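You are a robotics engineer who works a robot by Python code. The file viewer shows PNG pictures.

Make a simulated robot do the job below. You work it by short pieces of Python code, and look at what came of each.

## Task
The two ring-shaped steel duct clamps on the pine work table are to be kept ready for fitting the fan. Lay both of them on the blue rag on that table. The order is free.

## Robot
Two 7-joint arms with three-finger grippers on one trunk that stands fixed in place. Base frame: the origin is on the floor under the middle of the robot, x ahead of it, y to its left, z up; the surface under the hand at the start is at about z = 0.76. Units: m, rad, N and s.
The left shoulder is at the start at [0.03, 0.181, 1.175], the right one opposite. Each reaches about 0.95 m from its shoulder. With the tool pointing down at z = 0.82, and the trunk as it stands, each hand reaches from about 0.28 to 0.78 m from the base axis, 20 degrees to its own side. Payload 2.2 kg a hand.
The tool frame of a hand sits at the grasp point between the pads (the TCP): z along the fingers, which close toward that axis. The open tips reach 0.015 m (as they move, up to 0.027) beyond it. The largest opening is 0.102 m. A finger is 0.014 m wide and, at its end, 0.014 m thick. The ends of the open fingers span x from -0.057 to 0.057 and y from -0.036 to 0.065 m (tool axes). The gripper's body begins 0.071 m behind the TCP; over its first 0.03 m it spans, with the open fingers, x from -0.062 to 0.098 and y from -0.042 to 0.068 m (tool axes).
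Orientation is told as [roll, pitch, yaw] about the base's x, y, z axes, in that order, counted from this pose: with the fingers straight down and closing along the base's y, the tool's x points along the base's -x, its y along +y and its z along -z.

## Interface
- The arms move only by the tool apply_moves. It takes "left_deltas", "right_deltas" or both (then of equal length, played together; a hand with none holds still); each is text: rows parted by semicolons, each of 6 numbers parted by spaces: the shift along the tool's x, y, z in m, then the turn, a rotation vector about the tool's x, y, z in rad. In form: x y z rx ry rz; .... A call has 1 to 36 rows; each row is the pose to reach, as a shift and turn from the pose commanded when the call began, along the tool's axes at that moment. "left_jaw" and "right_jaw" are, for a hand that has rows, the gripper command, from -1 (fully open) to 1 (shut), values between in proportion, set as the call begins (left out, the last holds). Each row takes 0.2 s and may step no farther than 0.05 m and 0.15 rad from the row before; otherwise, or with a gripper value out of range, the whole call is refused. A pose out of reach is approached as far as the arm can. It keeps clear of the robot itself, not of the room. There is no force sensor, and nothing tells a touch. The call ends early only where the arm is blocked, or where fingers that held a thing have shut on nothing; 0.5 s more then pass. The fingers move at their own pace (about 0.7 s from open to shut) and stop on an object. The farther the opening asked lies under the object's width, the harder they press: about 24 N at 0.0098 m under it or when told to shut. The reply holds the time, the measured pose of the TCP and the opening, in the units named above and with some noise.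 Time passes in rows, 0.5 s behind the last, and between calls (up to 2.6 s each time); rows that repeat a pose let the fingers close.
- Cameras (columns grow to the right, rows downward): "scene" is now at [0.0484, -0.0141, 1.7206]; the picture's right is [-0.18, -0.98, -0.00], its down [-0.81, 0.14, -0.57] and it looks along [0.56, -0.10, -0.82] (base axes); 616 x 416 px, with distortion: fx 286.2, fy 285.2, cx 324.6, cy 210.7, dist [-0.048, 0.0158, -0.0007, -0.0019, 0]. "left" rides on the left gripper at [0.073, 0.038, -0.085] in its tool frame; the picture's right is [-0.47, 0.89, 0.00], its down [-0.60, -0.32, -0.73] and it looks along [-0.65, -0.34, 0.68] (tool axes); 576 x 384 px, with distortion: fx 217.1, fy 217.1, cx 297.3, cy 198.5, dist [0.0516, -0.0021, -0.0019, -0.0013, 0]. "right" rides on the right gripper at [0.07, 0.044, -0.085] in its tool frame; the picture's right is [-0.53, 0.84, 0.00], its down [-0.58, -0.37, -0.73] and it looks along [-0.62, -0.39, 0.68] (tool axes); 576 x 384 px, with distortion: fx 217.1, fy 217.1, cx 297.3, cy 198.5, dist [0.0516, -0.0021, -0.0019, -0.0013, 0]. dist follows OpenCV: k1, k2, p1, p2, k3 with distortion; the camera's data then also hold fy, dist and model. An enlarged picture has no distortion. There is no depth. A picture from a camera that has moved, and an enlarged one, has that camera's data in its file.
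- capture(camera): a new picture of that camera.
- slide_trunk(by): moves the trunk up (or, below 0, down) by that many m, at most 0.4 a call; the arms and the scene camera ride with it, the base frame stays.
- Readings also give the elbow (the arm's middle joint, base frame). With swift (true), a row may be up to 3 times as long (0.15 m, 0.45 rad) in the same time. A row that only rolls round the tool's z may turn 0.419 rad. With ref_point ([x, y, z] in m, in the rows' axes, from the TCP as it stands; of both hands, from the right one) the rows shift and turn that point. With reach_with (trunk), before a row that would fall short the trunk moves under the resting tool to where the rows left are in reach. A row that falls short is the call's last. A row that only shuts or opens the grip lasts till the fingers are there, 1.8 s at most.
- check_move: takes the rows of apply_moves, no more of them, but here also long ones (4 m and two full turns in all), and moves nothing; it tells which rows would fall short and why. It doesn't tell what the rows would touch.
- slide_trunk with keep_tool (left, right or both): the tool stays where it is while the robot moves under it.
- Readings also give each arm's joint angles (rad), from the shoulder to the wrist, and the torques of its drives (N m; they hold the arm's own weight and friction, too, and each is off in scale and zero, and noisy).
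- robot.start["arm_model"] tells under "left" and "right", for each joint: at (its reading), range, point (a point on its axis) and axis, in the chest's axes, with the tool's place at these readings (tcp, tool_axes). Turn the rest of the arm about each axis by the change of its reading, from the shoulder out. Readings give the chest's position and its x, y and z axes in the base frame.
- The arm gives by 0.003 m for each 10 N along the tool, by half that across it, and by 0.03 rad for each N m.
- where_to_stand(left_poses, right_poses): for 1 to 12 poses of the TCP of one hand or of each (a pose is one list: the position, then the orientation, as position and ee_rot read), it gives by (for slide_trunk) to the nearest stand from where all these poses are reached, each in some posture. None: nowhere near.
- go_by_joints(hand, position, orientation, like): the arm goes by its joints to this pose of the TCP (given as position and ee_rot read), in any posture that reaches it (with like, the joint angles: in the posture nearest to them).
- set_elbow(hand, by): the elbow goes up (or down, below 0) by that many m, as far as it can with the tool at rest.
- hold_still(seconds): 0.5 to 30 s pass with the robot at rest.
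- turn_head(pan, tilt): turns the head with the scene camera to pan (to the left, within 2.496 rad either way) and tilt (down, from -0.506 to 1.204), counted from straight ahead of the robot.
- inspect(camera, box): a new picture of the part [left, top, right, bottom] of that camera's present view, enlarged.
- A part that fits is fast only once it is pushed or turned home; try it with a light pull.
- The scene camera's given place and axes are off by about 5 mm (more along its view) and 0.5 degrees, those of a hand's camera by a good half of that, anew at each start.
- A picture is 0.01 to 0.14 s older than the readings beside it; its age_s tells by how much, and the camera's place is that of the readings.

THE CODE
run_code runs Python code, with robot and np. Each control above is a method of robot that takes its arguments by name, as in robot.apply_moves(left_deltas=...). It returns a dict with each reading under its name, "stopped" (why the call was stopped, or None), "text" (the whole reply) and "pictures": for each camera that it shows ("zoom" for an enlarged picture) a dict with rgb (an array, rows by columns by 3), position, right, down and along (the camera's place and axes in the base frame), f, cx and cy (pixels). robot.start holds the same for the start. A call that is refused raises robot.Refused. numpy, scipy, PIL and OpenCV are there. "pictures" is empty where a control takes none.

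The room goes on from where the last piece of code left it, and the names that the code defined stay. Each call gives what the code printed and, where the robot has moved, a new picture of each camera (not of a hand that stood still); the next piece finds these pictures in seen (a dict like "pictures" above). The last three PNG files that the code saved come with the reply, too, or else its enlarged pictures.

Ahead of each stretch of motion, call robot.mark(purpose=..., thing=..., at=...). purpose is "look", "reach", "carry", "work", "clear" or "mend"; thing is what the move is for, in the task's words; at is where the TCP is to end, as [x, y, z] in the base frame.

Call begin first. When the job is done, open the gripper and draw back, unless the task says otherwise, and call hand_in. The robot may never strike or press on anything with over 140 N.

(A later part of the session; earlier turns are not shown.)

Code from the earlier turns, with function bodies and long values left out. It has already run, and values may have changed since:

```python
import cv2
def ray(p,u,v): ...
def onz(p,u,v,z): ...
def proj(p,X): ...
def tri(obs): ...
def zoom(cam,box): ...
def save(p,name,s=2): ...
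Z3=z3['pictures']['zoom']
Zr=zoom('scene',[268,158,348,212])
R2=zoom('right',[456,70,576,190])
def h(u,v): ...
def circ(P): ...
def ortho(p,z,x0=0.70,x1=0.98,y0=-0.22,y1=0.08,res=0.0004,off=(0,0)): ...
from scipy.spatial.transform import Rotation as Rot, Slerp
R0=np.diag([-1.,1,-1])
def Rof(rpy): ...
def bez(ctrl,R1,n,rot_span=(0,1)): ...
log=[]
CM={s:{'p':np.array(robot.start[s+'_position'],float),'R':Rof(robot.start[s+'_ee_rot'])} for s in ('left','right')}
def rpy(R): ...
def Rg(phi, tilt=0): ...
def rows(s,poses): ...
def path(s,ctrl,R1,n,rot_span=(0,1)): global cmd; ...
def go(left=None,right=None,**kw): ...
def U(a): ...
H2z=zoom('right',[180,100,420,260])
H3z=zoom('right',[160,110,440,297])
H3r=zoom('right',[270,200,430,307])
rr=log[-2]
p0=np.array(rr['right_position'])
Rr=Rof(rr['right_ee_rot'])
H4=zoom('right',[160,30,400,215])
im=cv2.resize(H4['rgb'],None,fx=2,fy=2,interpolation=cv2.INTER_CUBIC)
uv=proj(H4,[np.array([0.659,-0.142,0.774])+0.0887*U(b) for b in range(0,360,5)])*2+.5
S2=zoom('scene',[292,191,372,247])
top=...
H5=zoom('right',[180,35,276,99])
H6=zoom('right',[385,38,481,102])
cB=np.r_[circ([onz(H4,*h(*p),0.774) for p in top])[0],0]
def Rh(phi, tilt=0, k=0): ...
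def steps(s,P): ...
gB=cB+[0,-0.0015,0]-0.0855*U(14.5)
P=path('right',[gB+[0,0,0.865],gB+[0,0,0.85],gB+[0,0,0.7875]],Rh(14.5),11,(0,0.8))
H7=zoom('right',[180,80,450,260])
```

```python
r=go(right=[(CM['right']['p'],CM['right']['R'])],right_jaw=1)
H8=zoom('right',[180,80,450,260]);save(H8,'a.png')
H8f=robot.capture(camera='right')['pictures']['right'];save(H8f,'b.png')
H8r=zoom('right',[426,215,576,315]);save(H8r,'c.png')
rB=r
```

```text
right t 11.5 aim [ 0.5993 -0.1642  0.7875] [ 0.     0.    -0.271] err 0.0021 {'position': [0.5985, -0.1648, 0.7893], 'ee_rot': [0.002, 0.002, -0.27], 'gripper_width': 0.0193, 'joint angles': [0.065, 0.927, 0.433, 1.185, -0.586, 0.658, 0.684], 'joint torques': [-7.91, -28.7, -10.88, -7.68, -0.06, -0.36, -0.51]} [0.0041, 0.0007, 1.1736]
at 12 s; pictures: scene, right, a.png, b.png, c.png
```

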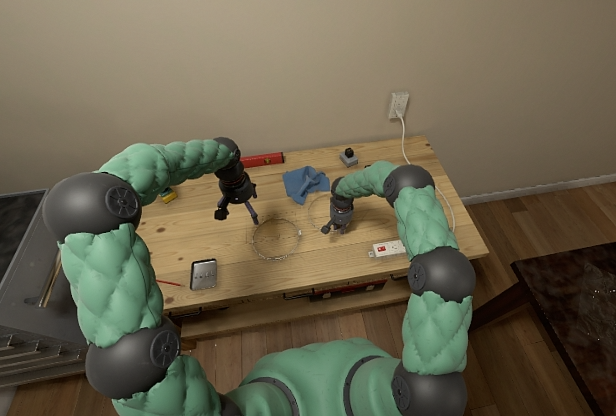

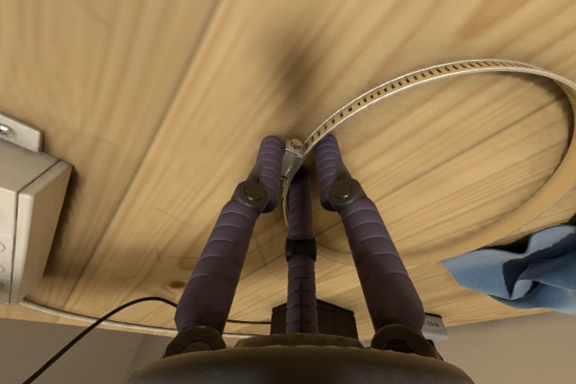

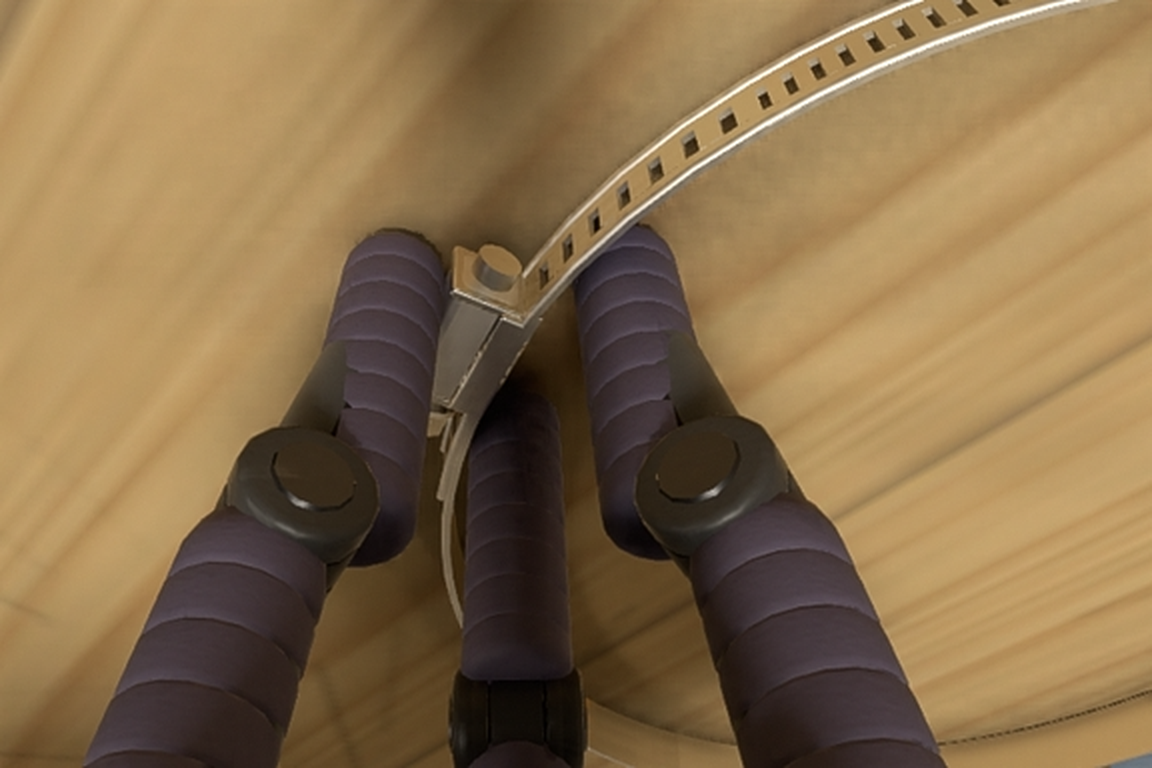

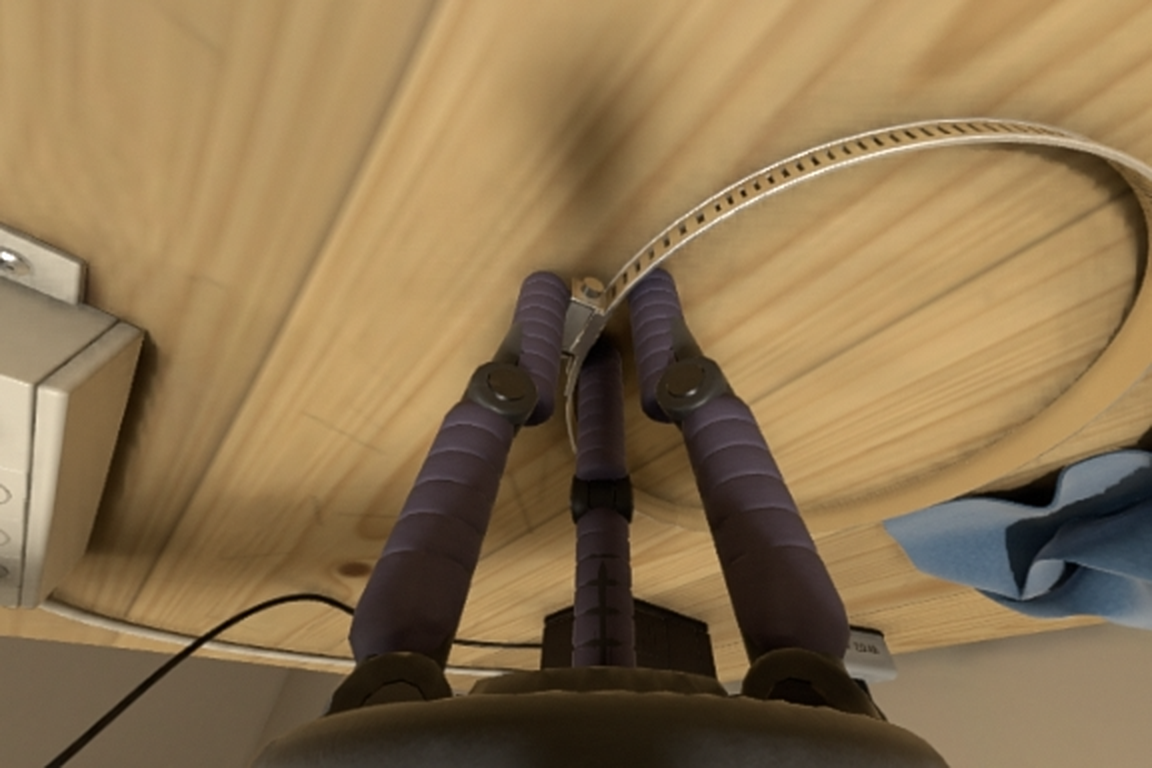

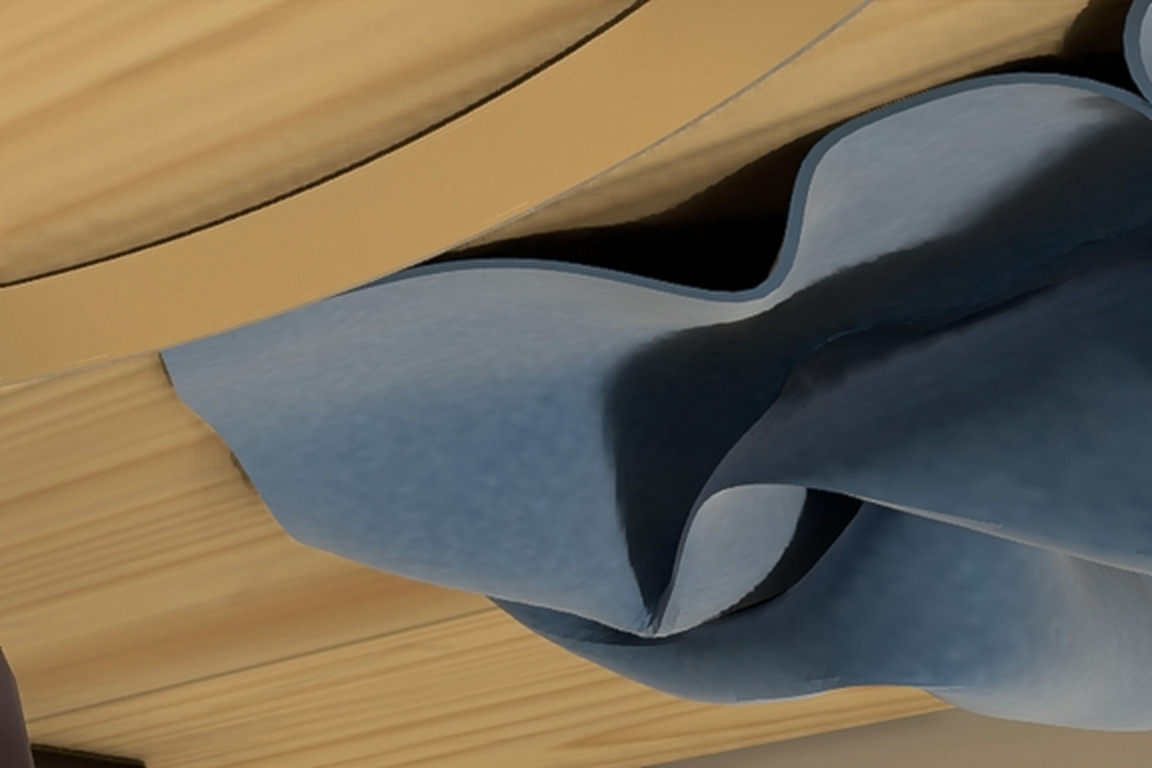

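```python
print('peak2',tri([(H8r,*h(655,635)),(Z3,199,252)]))
print('arch',tri([(H8r,*h(745,298)),(R2,*h(640,391))]))
robot.mark(purpose='carry',thing='right steel duct clamp',at=[0.76,-0.085,0.815])
r=go(right=path('right',[gB+[0,0,0.83],gB+0.012*U(20)+[0,0,0.845]],Rh(14.5,3),6,(0.1,1)))
H9f=robot.capture(camera='right')['pictures']['right'];save(H9f,'b.png')
H9=zoom('right',[180,80,450,260]);save(H9,'a.png')
```

```text
peak2 (array([ 0.8432156 , -0.12618962,  0.78999624]), [0.01, 0.01])
arch (array([ 0.80520157, -0.10366208,  0.77658233]), [0.0004, 0.0004])
right t 13.1 aim [ 0.6106 -0.1601  0.845 ] [ 0.026 -0.045 -0.271] err 0.0029 {'position': [0.6102, -0.1598, 0.8479], 'ee_rot': [0.022, -0.044, -0.27], 'gripper_width': 0.0193, 'joint angles': [0.026, 0.808, 0.429, 1.25, -0.567, 0.67, 0.686], 'joint torques': [-8.3, -30.03, -11.55, -7.94, -0.19, -0.55, -0.45]} [0.0042, 0.0008, 1.1735]
at 13 s; pictures: scene, right, b.png, a.png
```

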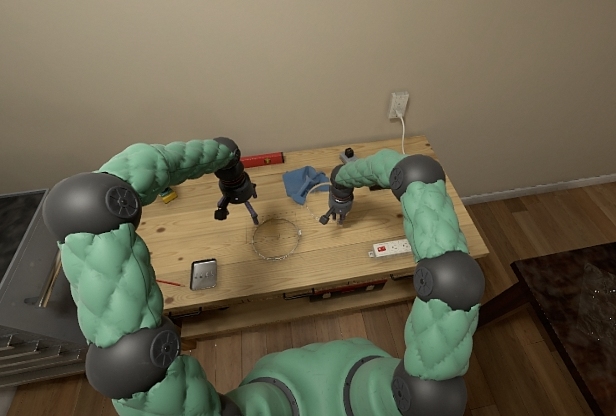

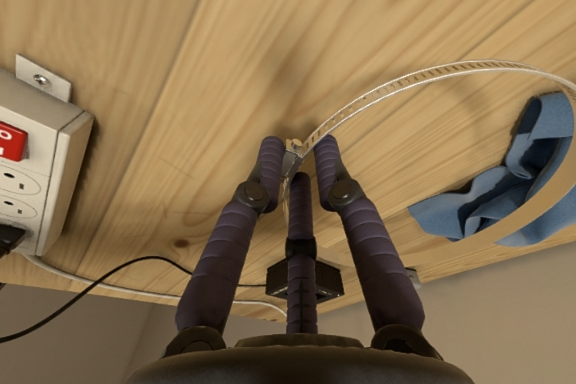

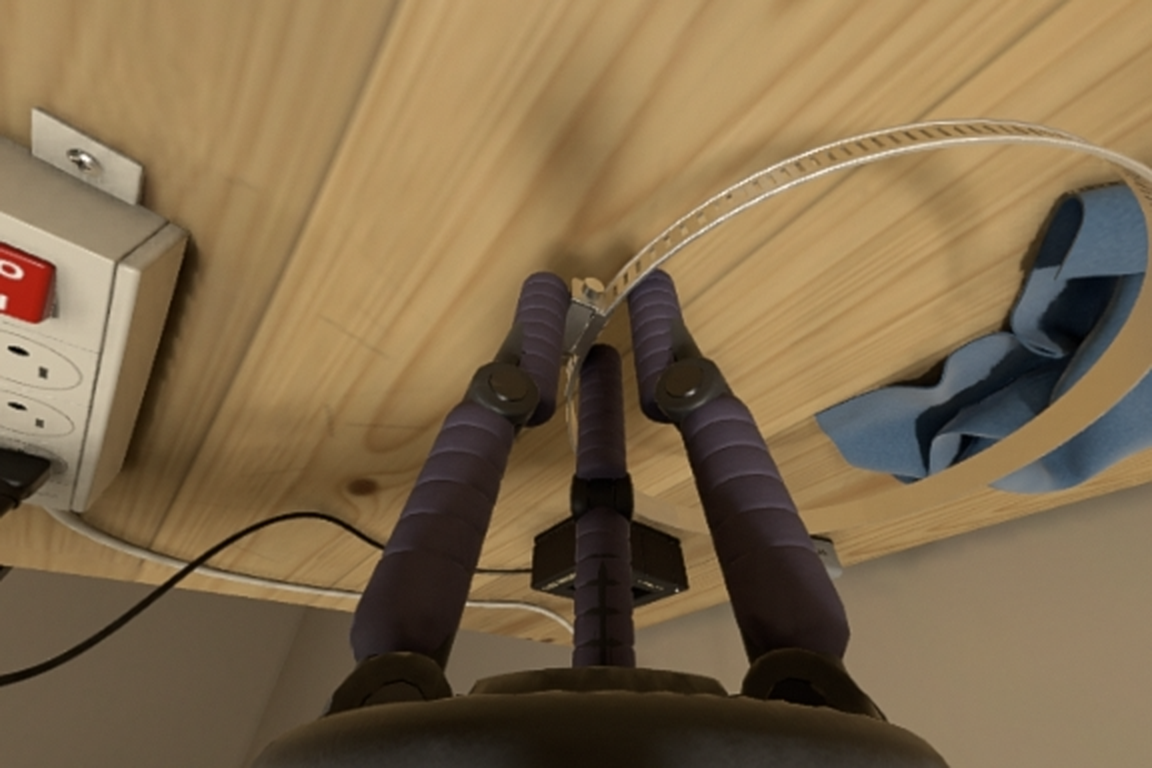

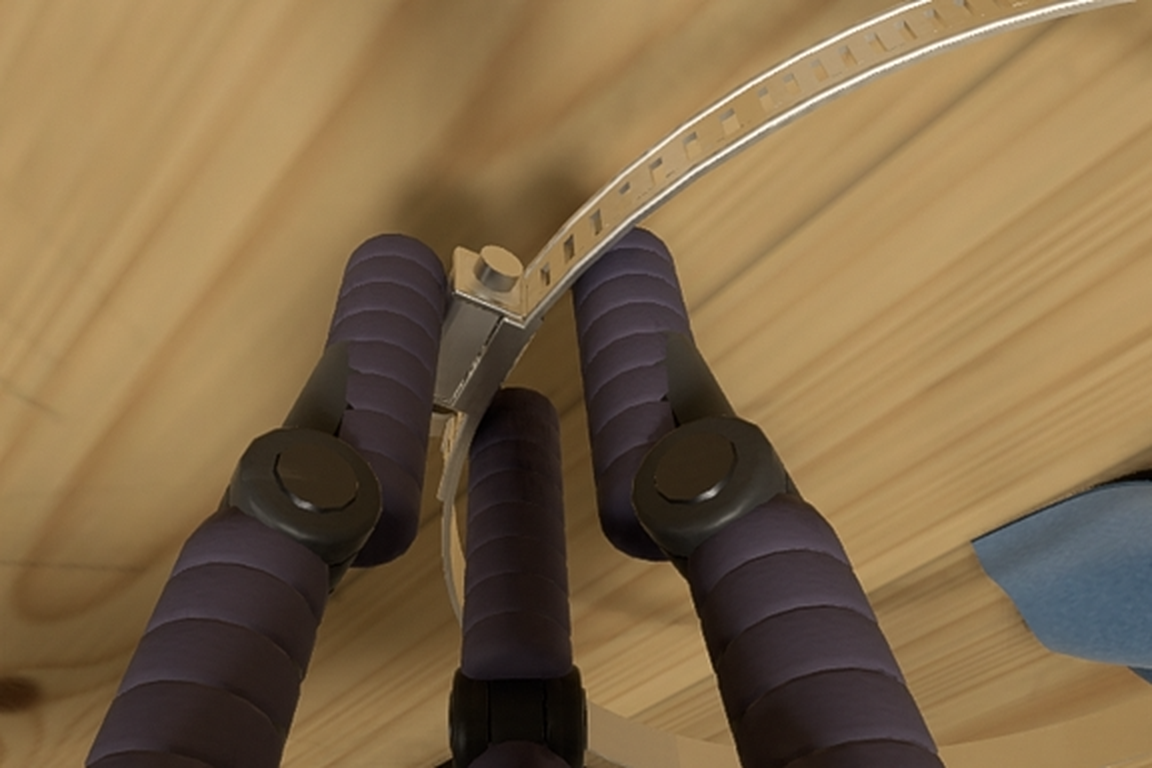

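```python
Zrc=dict(Zr);Zrc['position']=np.array(Zr['position'])+[0.006,0.009,0]
print('peak2',tri([(H8r,*h(655,635)),(Zrc,*h(817,243))]))
print('peak2 L',tri([(H8r,*h(655,635)),(Z3,209,303)]))
print('right bump',tri([(H8r,*h(740,702)),(Zrc,*h(805,203))]),tri([(H8r,*h(740,702)),(Z3,220,318)]))
print('far bump',tri([(H8r,*h(1100,730)),(Zrc,*h(610,125))]),tri([(H3r,*h(410,500)),(Z3,305,333)]))
print('left far',tri([(H3r,*h(890,378)),(Z3,483,240)]))
print('left near',tri([(H3r,*h(960,92)),(Z3,384,110)]))
print('flap corner',tri([(H3r,*h(622,42)),(Z3,217,130)]))
print('flap mid',tri([(H3r,*h(793,137)),(Z3,305,149)]))
print('flap hump',tri([(H3r,*h(870,160)),(Z3,335,146)]))
print('flap tip',tri([(H3z,*h(862,315)),(Z3,219,78)]))
pts=[(640,283),(720,217),(820,170),(920,145),(1020,138),(1100,150),(1145,175),(1130,395),(1050,452),(950,500),(830,530),(680,530),(572,400)]
print('ring in hand',circ([onz(H8f,*h(*p),0.774) for p in pts]))
def place(c,zb,phi,tilt,k=0):
    # TCP for ring centre c (xy), ring underside centre at zb
    R=Rh(phi,tilt,k);u=(Rot.from_euler('z',phi,degrees=True)*Rot.from_euler('y',-tilt,degrees=True)).apply([1,0,0])
    return np.array([c[0],c[1],zb])-0.0875*u-0.0275*R[:,2],R
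for tilt in (3,4,5,6,7):
  for zb in (0.82,0.79):
    p,R=place((0.853,-0.062),zb,10,tilt)
    print(tilt,zb,p.round(4),robot.check_move(right_deltas=rows('right',[(p,R)]))['text'][:120])
```

```text
peak2 (array([ 0.87952515, -0.1363864 ,  0.78836478]), [0.0001, 0.0001])
peak2 L (array([ 0.87886245, -0.13697412,  0.7895512 ]), [0.0013, 0.0013])
right bump (array([ 0.88772739, -0.13357153,  0.79648722]), [0.001, 0.001]) (array([ 0.88623724, -0.13305325,  0.79752842]), [0.0009, 0.0009])
far bump (array([ 0.92616635, -0.0927888 ,  0.79847814]), [0.0083, 0.0083]) (array([ 0.90881908, -0.08594988,  0.80835058]), [0.0016, 0.0016])
left far (array([0.90490488, 0.03297895, 0.7830852 ]), [0.002, 0.002])
left near (array([0.80033804, 0.02395804, 0.76895987]), [0.0005, 0.0005])
flap corner (array([ 0.76124468, -0.05002396,  0.78245941]), [0.0011, 0.0011])
flap mid (array([ 0.78944833, -0.01536934,  0.7863872 ]), [0.0017, 0.0017])
flap hump (array([ 7.93836104e-01, -3.59065534e-04,  7.88413713e-01]), [0.0008, 0.0008])
flap tip (array([ 0.7386691 , -0.03463175,  0.77225344]), [0.0019, 0.0019])
ring in hand (array([ 0.6857, -0.1389]), np.float64(0.0903), np.float64(0.0015))
3 0.82 [ 0.7655 -0.0774  0.8429] right hand would fall short: row 1 (row 1: the arm is stretched; short by 0.011 m and 0.0 rad; no clear posture reaches 
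3 0.79 [ 0.7655 -0.0774  0.8129] right hand would fall short: row 1 (row 1: the arm is stretched; short by 0.015 m and 0.0 rad; no clear posture reaches 
4 0.82 [ 0.7652 -0.0775  0.8413] right hand would fall short: row 1 (row 1: the arm is stretched; short by 0.007 m and 0.0 rad; the last pose is in reach
4 0.79 [ 0.7652 -0.0775  0.8113] right hand would fall short: row 1 (row 1: the arm is stretched; short by 0.012 m and 0.0 rad; the last pose is in reach
5 0.82 [ 0.7648 -0.0776  0.8398] every row is in reach
5 0.79 [ 0.7648 -0.0776  0.8098] right hand would fall short: row 1 (row 1: the arm is stretched; short by 0.007 m and 0.0 rad; the last pose is in reach
6 0.82 [ 0.7645 -0.0776  0.8382] every row is in reach
6 0.79 [ 0.7645 -0.0776  0.8082] every row is in reach
7 0.82 [ 0.7642 -0.0777  0.8366] every row is in reach
7 0.79 [ 0.7642 -0.0777  0.8066] every row is in reach
at 13 s; pictures: scene
```

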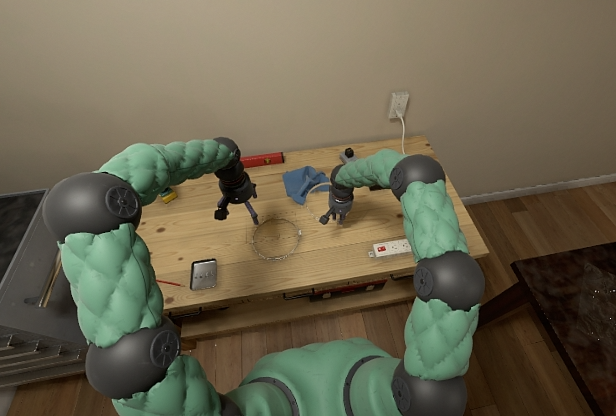

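```python
p,R=place((0.845,-0.063),0.808,12,6)
P=path('right',[CM['right']['p']+[0.05,0.03,0.012],p+[-0.005,-0.003,0.04],p],R,11,(0,0.8))
print(steps('right',P),robot.check_move(right_deltas=rows('right',P))['text'])
robot.mark(purpose='carry',thing='right steel duct clamp',at=[float(p[0]),float(p[1]),0.81])
r=go(right=P)
F1=robot.capture(camera='right')['pictures']['right'];save(F1,'a.png')
LZ=zoom('left',[200,160,350,260]);save(LZ,'b.png')
SZ=zoom('scene',[268,152,348,212]);save(SZ,'c.png')
```

```text
(np.float64(0.024), 0.012) every row is in reach
right t 16.4 aim [ 0.7571 -0.0817  0.8262] [ 0.053 -0.091 -0.317] err 0.0023 {'position': [0.7561, -0.0797, 0.8269], 'ee_rot': [0.051, -0.097, -0.313], 'gripper_width': 0.0193, 'joint angles': [-0.073, 1.484, 0.052, 0.518, -0.394, 1.03, 0.56], 'joint torques': [-9.77, -36.94, -12.76, -10.42, -0.21, -0.65, -0.44]} [0.0057, 0.0008, 1.1738]
at 16 s; pictures: scene, right, a.png, b.png, c.png
```

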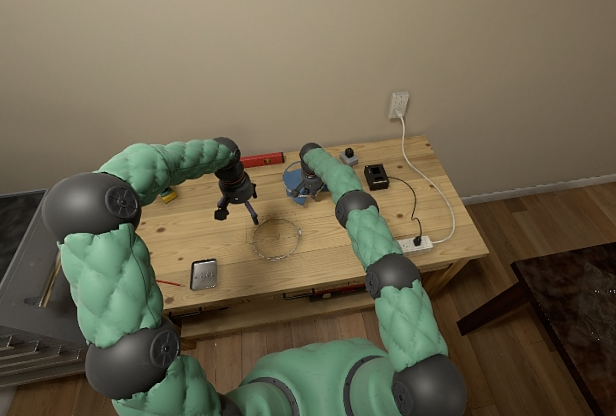

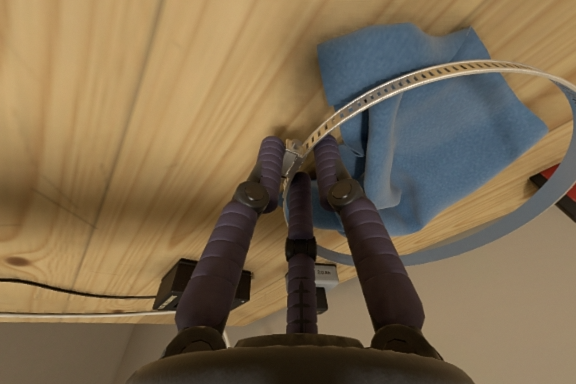

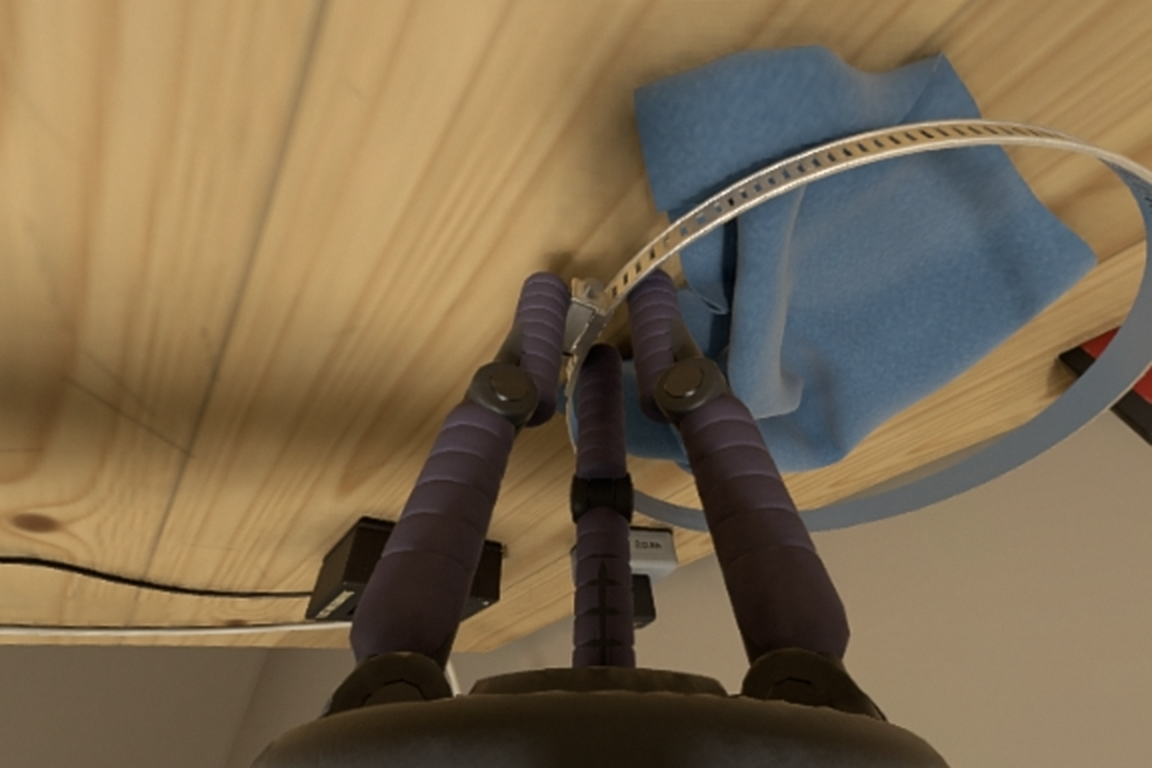

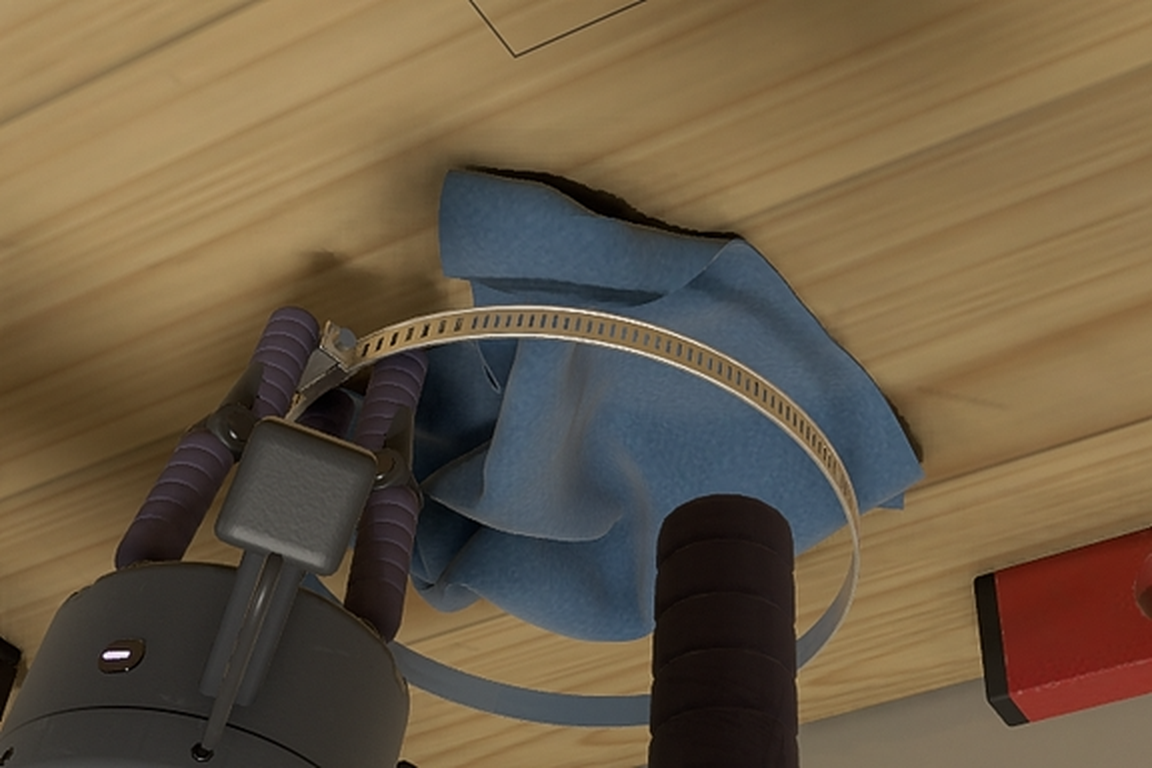

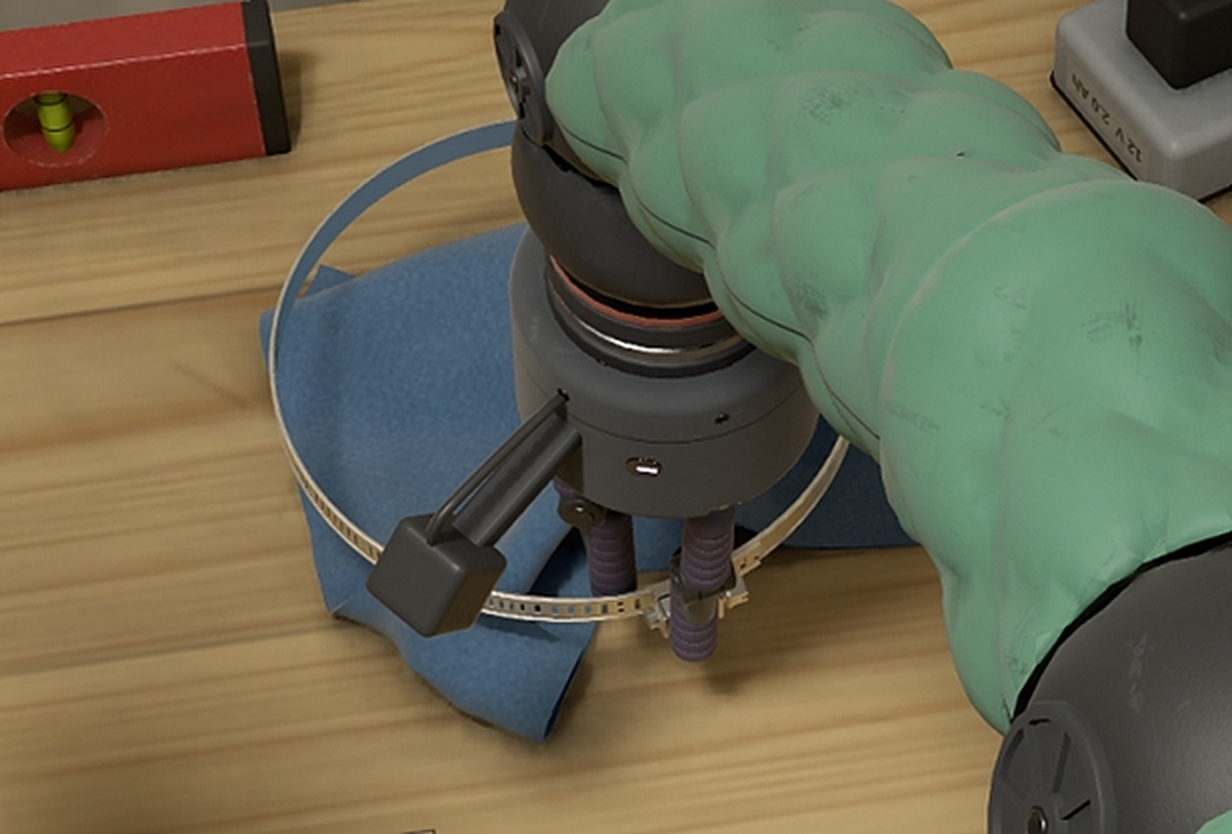

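```python
p,R=place((0.845,-0.064),0.791,12,5.5)
P=path('right',[p],R,4)
print(robot.check_move(right_deltas=rows('right',P))['text'])
r=go(right=P)
F2=robot.capture(camera='right')['pictures']['right'];save(F2,'a.png')
LZ2=zoom('left',[200,160,350,260]);save(LZ2,'b.png')
F2z=zoom('right',[276,80,576,280]);save(F2z,'c.png')
```

```text
every row is in reach
right t 17.7 aim [ 0.7572 -0.0827  0.81  ] [ 0.048 -0.083 -0.316] err 0.0019 {'position': [0.7566, -0.0809, 0.8101], 'ee_rot': [0.053, -0.088, -0.314], 'gripper_width': 0.0193, 'joint angles': [-0.063, 1.574, 0.003, 0.443, -0.382, 1.066, 0.534], 'joint torques': [-9.96, -36.97, -12.88, -10.41, -0.11, -0.58, -0.42]} [0.0058, 0.0008, 1.1738]
at 18 s; pictures: scene, right, a.png, b.png, c.png
```

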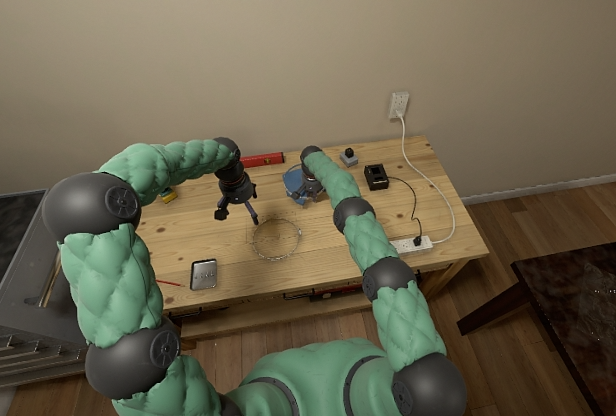

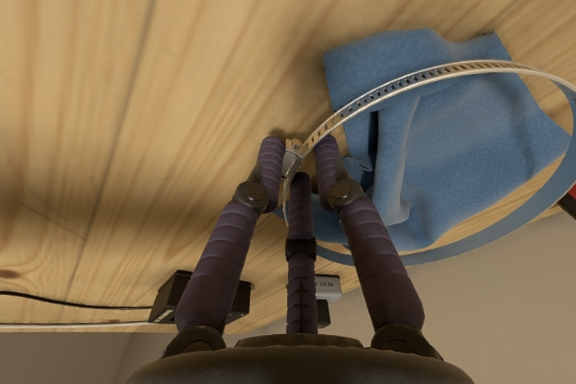

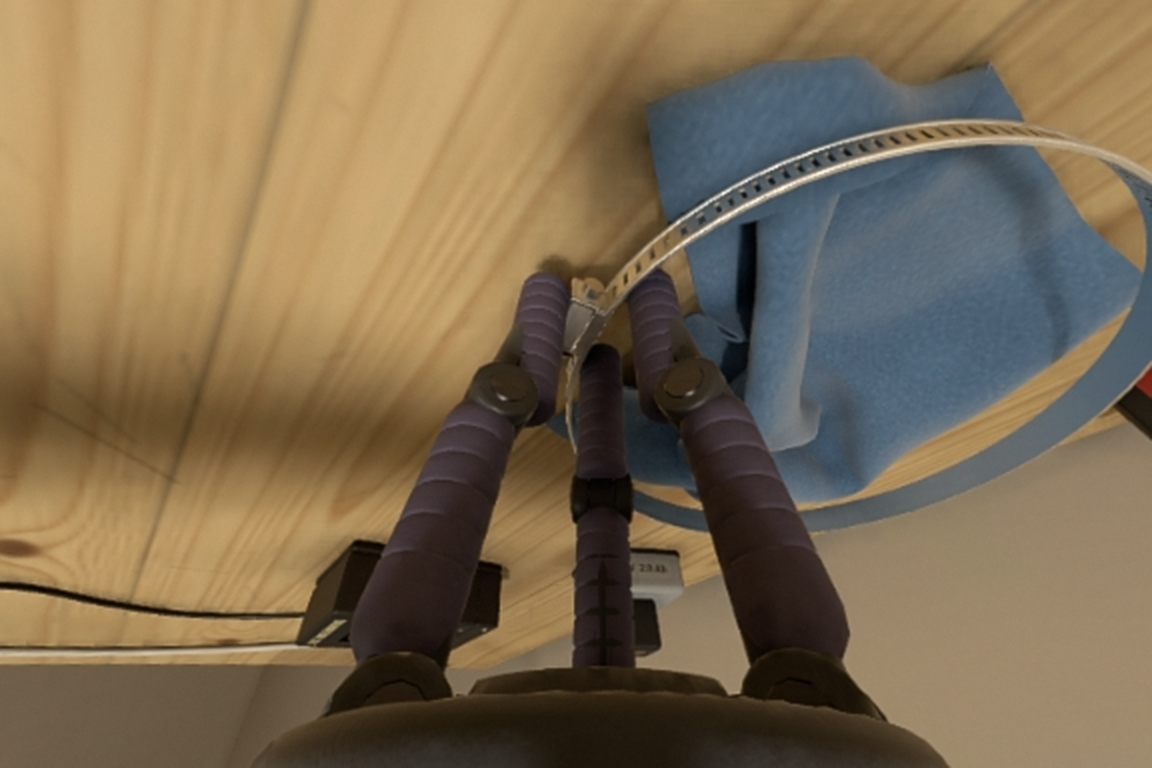

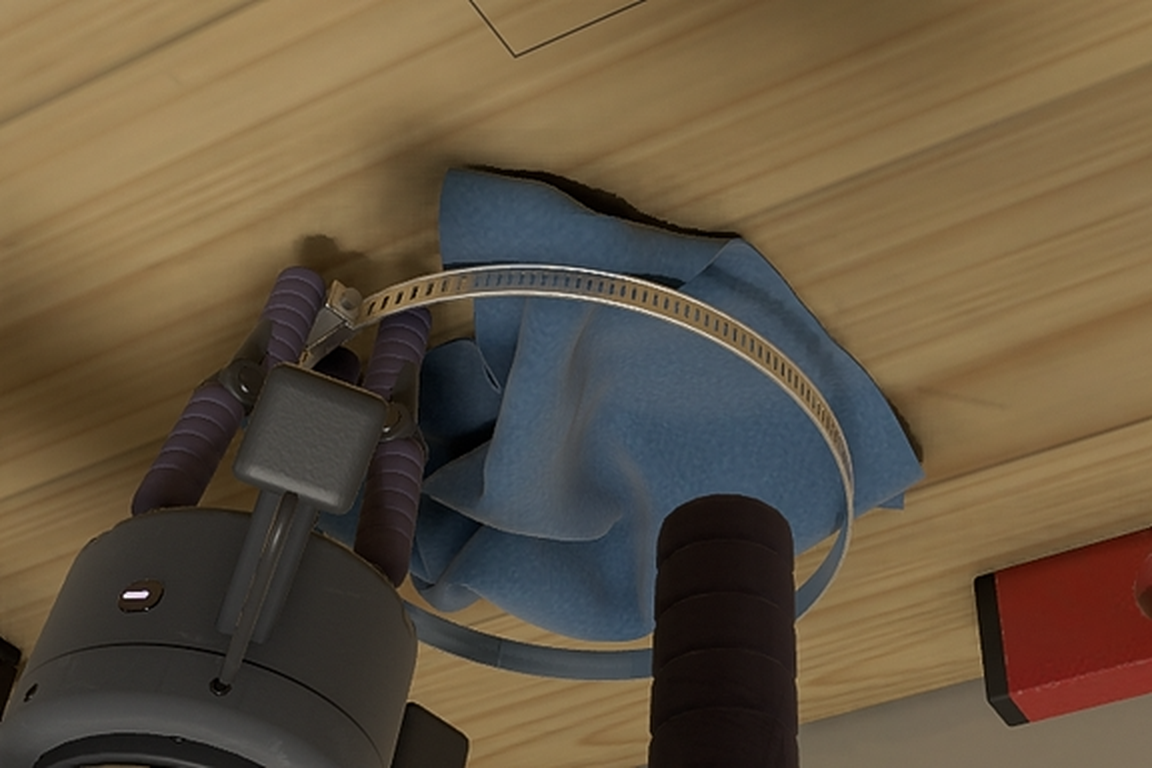

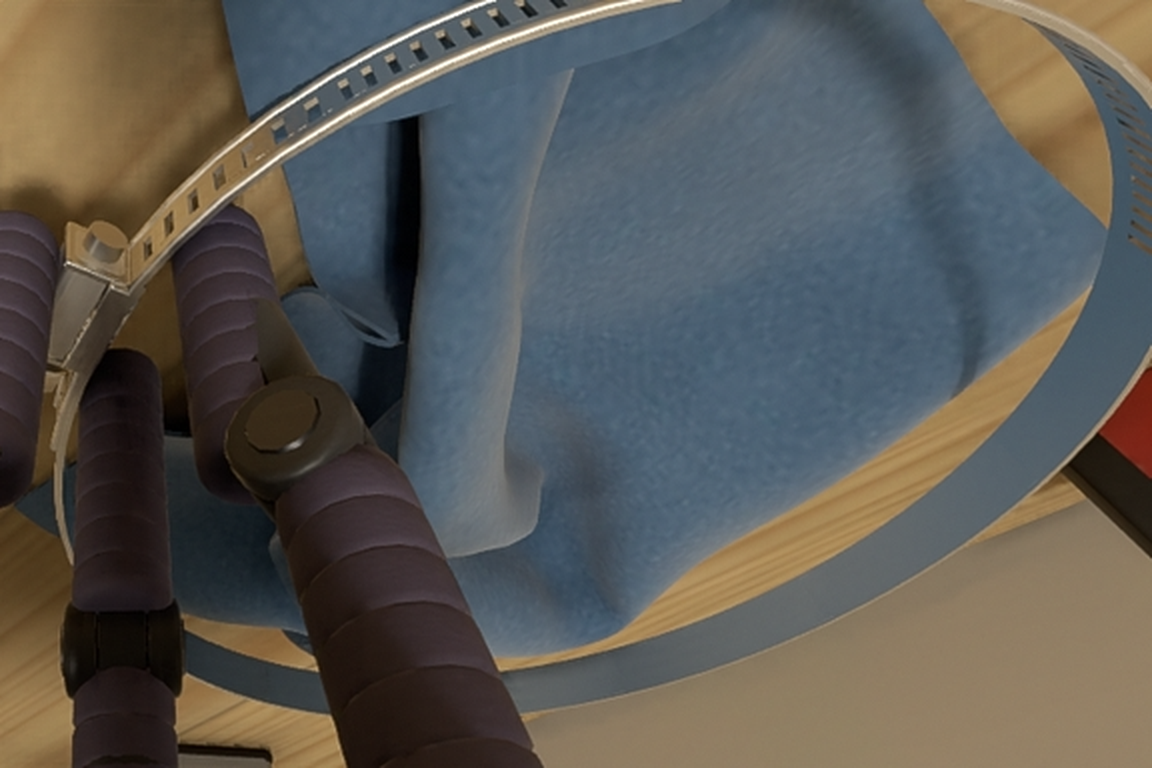

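```python
a=F1['rgb'][40:280,290:576];b=F2['rgb'][40:280,290:576]
ga=cv2.cvtColor(a,cv2.COLOR_RGB2GRAY);gb=cv2.cvtColor(b,cv2.COLOR_RGB2GRAY)
save(np.dstack([ga,gb,gb]),'a.png',4)
for c,zb,t in (((0.843,-0.064),0.786,4),((0.842,-0.064),0.785,3),((0.840,-0.064),0.785,3),((0.840,-0.064),0.784,2),((0.837,-0.064),0.784,2)):
    p,R=place(c,zb,12,t);print(c,zb,t,p.round(4),robot.check_move(right_deltas=rows('right',[(p,R)]))['text'][:100])
print('fold',tri([(F2z,*h(398,343)),(LZ2,*h(497,388))]))
print('peak',tri([(F2z,*h(541,478)),(LZ2,*h(620,518))]))
print('flapmid',tri([(F2z,*h(572,70)),(Z3,305,149)]))
print('leftnear',tri([(F2,*h(990,65)),(LZ2,*h(738,240))]))
print('leftfar',tri([(F1,*h(1097,262)),(LZ2,*h(921,472))]))
print('farbump',tri([(F2z,*h(580,650)),(LZ2,*h(610,640))]),tri([(F2z,*h(580,650)),(Zrc,*h(610,135))]))
```

```text
(0.843, -0.064) 0.786 4 [ 0.7557 -0.0825  0.8073] every row is in reach
(0.842, -0.064) 0.785 3 [ 0.7551 -0.0825  0.8079] every row is in reach
(0.84, -0.064) 0.785 3 [ 0.7531 -0.0825  0.8079] every row is in reach
(0.84, -0.064) 0.784 2 [ 0.7535 -0.0824  0.8084] every row is in reach
(0.837, -0.064) 0.784 2 [ 0.7505 -0.0824  0.8084] every row is in reach
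fold (array([ 0.79991916, -0.05710623,  0.79431951]), [0.0005, 0.0005])
peak (array([ 0.89437623, -0.07236312,  0.7731855 ]), [0.0024, 0.0024])
flapmid (array([ 0.78749109, -0.01537243,  0.78725027]), [0.0025, 0.0025])
leftnear (array([0.79922494, 0.02217229, 0.7702993 ]), [0.001, 0.001])
leftfar (array([0.90607164, 0.03192036, 0.78371692]), [0.0015, 0.0015])
farbump (array([ 0.91914525, -0.0894793 ,  0.80443089]), [0.0007, 0.0007]) (array([ 0.91126686, -0.08473553,  0.80782803]), [0.0019, 0.0019])
at 18 s; pictures: scene, a.png
```

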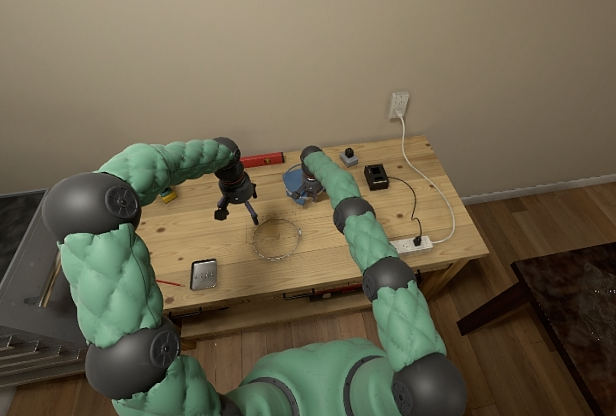

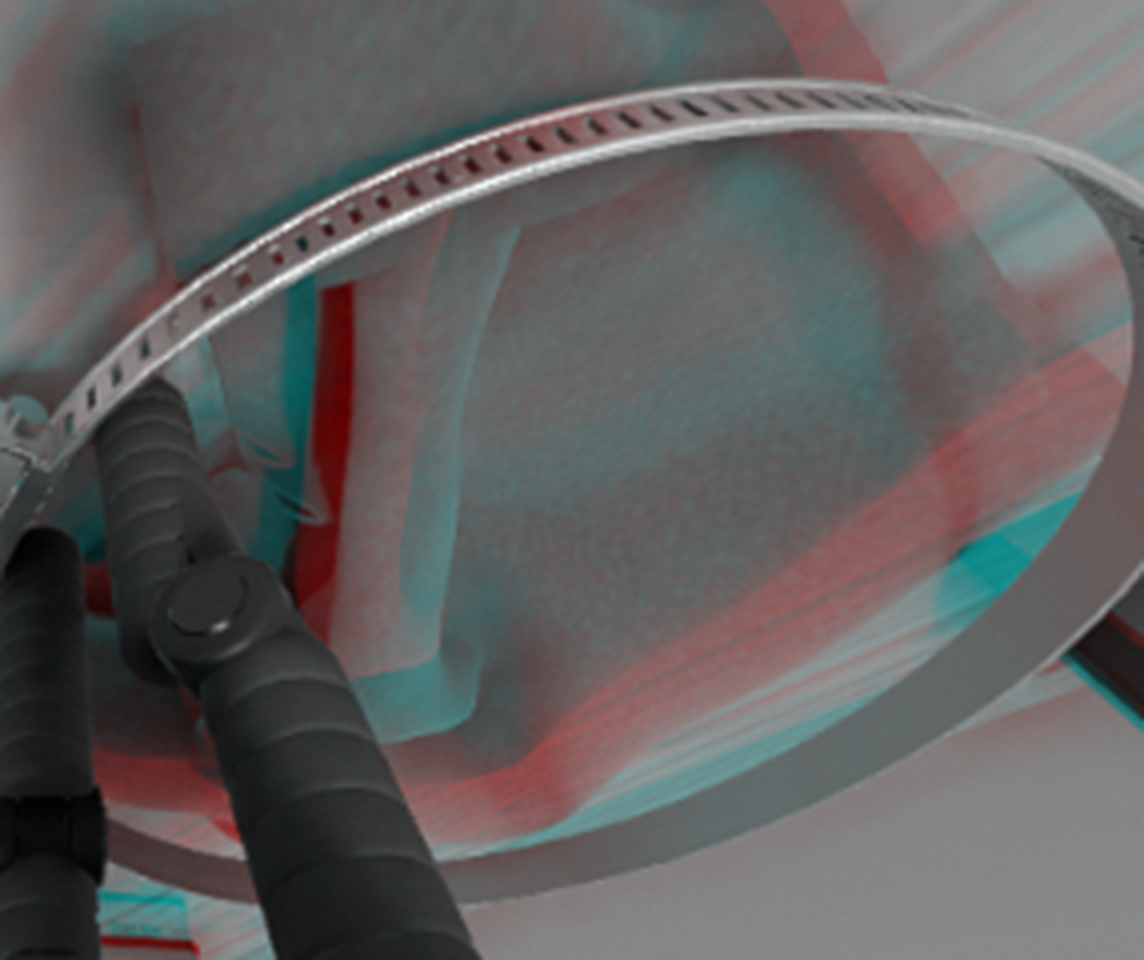

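```python
p,R=place((0.843,-0.063),0.784,12,3)
P=path('right',[p],R,3)
print(robot.check_move(right_deltas=rows('right',P))['text'])
r=go(right=P)
F3=robot.capture(camera='right')['pictures']['right']
def dif(A,B,name,sl=(slice(40,280),slice(240,576)),s=3.5):
    ga=cv2.cvtColor(A['rgb'][sl],cv2.COLOR_RGB2GRAY);gb=cv2.cvtColor(B['rgb'][sl],cv2.COLOR_RGB2GRAY);save(np.dstack([ga,gb,gb]),name,s)
dif(F1,F3,'a.png')
LZ3=zoom('left',[200,160,350,260]);save(LZ3,'b.png')
F3z=zoom('right',[276,60,576,260]);save(F3z,'c.png')
```

```text
every row is in reach
right t 19.1 aim [ 0.7561 -0.0815  0.8069] [ 0.026 -0.045 -0.315] err 0.0028 {'position': [0.7548, -0.0811, 0.8093], 'ee_rot': [0.032, -0.063, -0.312], 'gripper_width': 0.0193, 'joint angles': [-0.065, 1.674, -0.012, 0.264, -0.368, 1.187, 0.497], 'joint torques': [-10.09, -37.6, -13.42, -11.43, -0.15, -0.43, -0.53]} [0.0057, 0.0008, 1.174]
at 19 s; pictures: scene, a.png, b.png, c.png
```

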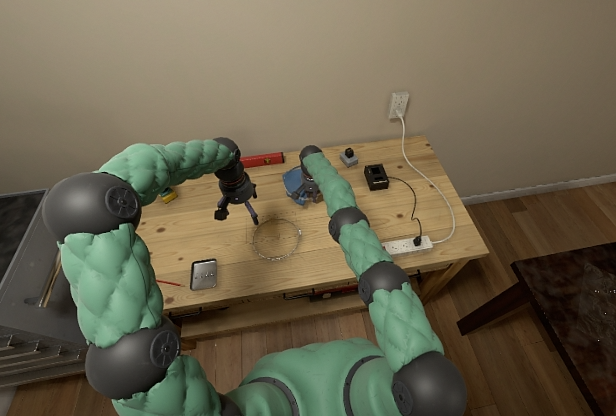

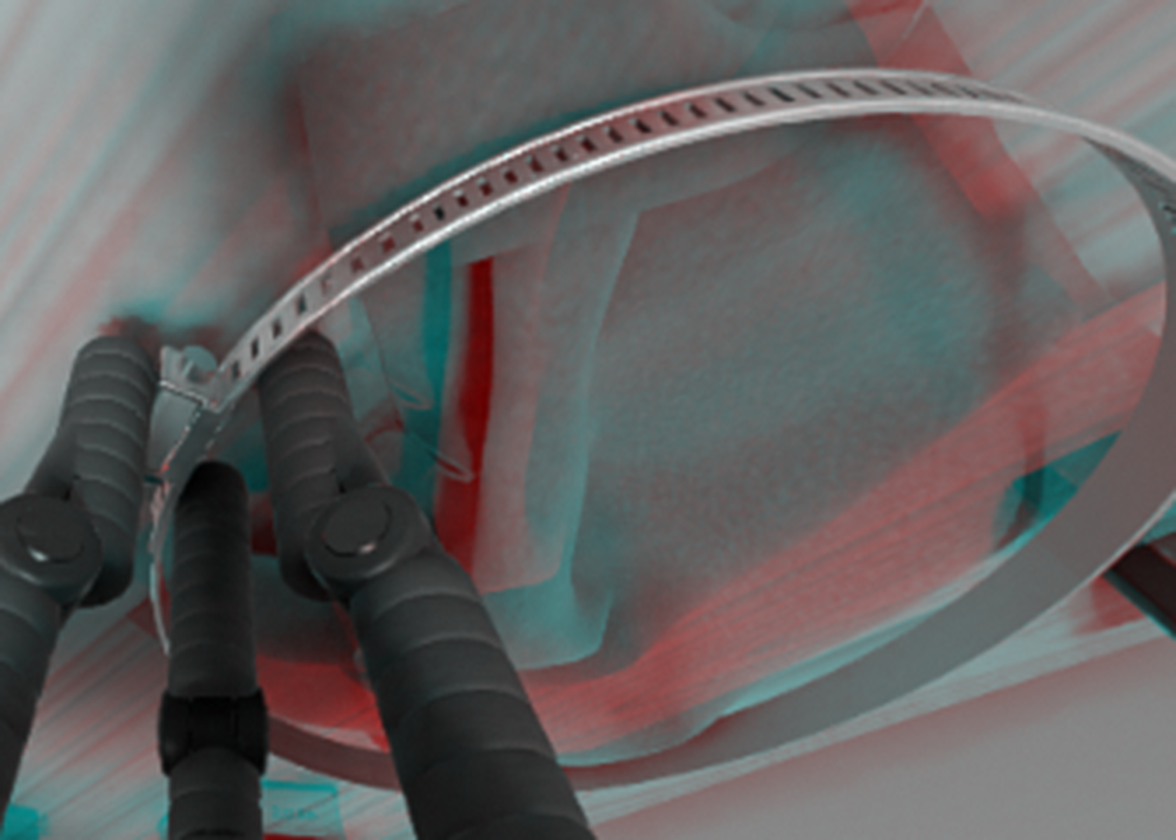

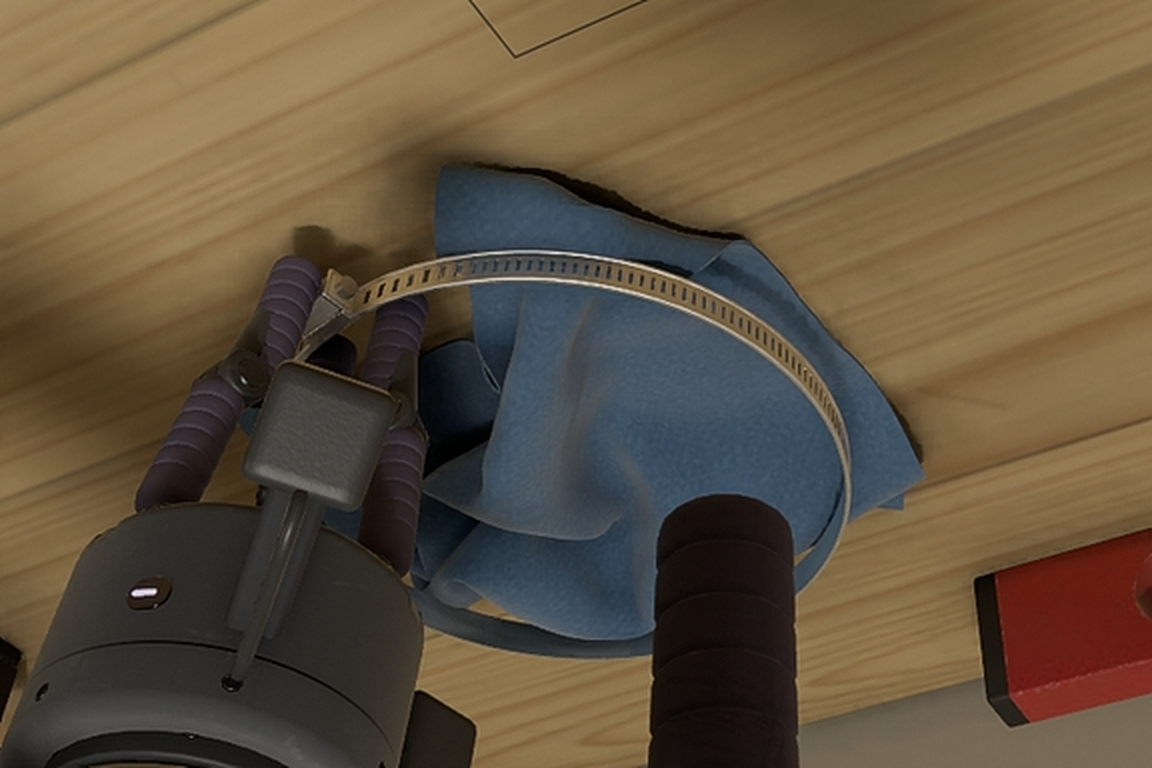

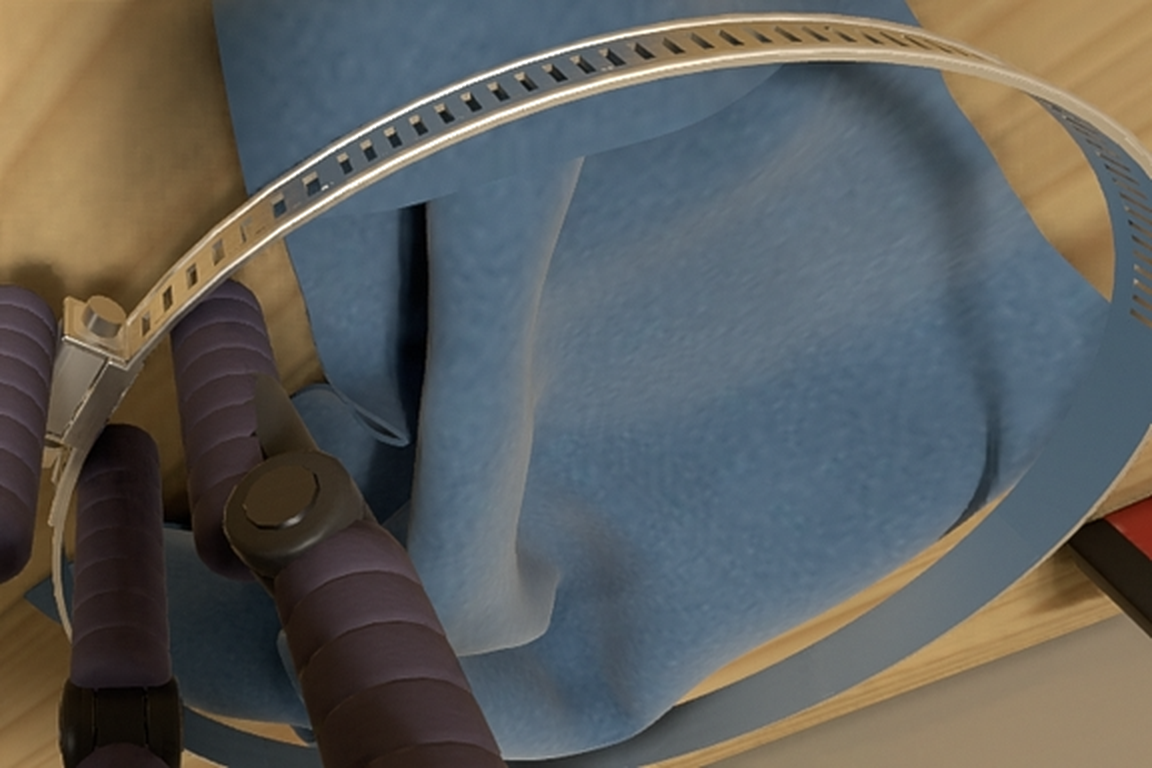

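```python
robot.mark(purpose='clear',thing='right steel duct clamp',at=[float(v) for v in CM['right']['p']])
r=go(right=[(CM['right']['p'],CM['right']['R'])],right_jaw=0.1)
LZ4=zoom('left',[200,160,350,260]);save(LZ4,'b.png')
F4z=zoom('right',[236,40,576,267]);save(F4z,'c.png')
LA=zoom('left',[195,95,285,155]);save(LA,'a.png')
```

```text
right t 20.2 aim [ 0.7561 -0.0815  0.8069] [ 0.026 -0.045 -0.315] err 0.0029 {'position': [0.7553, -0.0813, 0.8097], 'ee_rot': [0.031, -0.063, -0.312], 'gripper_width': 0.044, 'joint angles': [-0.065, 1.707, -0.056, 0.262, -0.367, 1.199, 0.492], 'joint torques': [-9.44, -35.35, -13.02, -10.74, -0.1, -0.5, -0.45]} [0.0057, 0.0009, 1.1741]
at 20 s; pictures: scene, right, b.png, c.png, a.png
```

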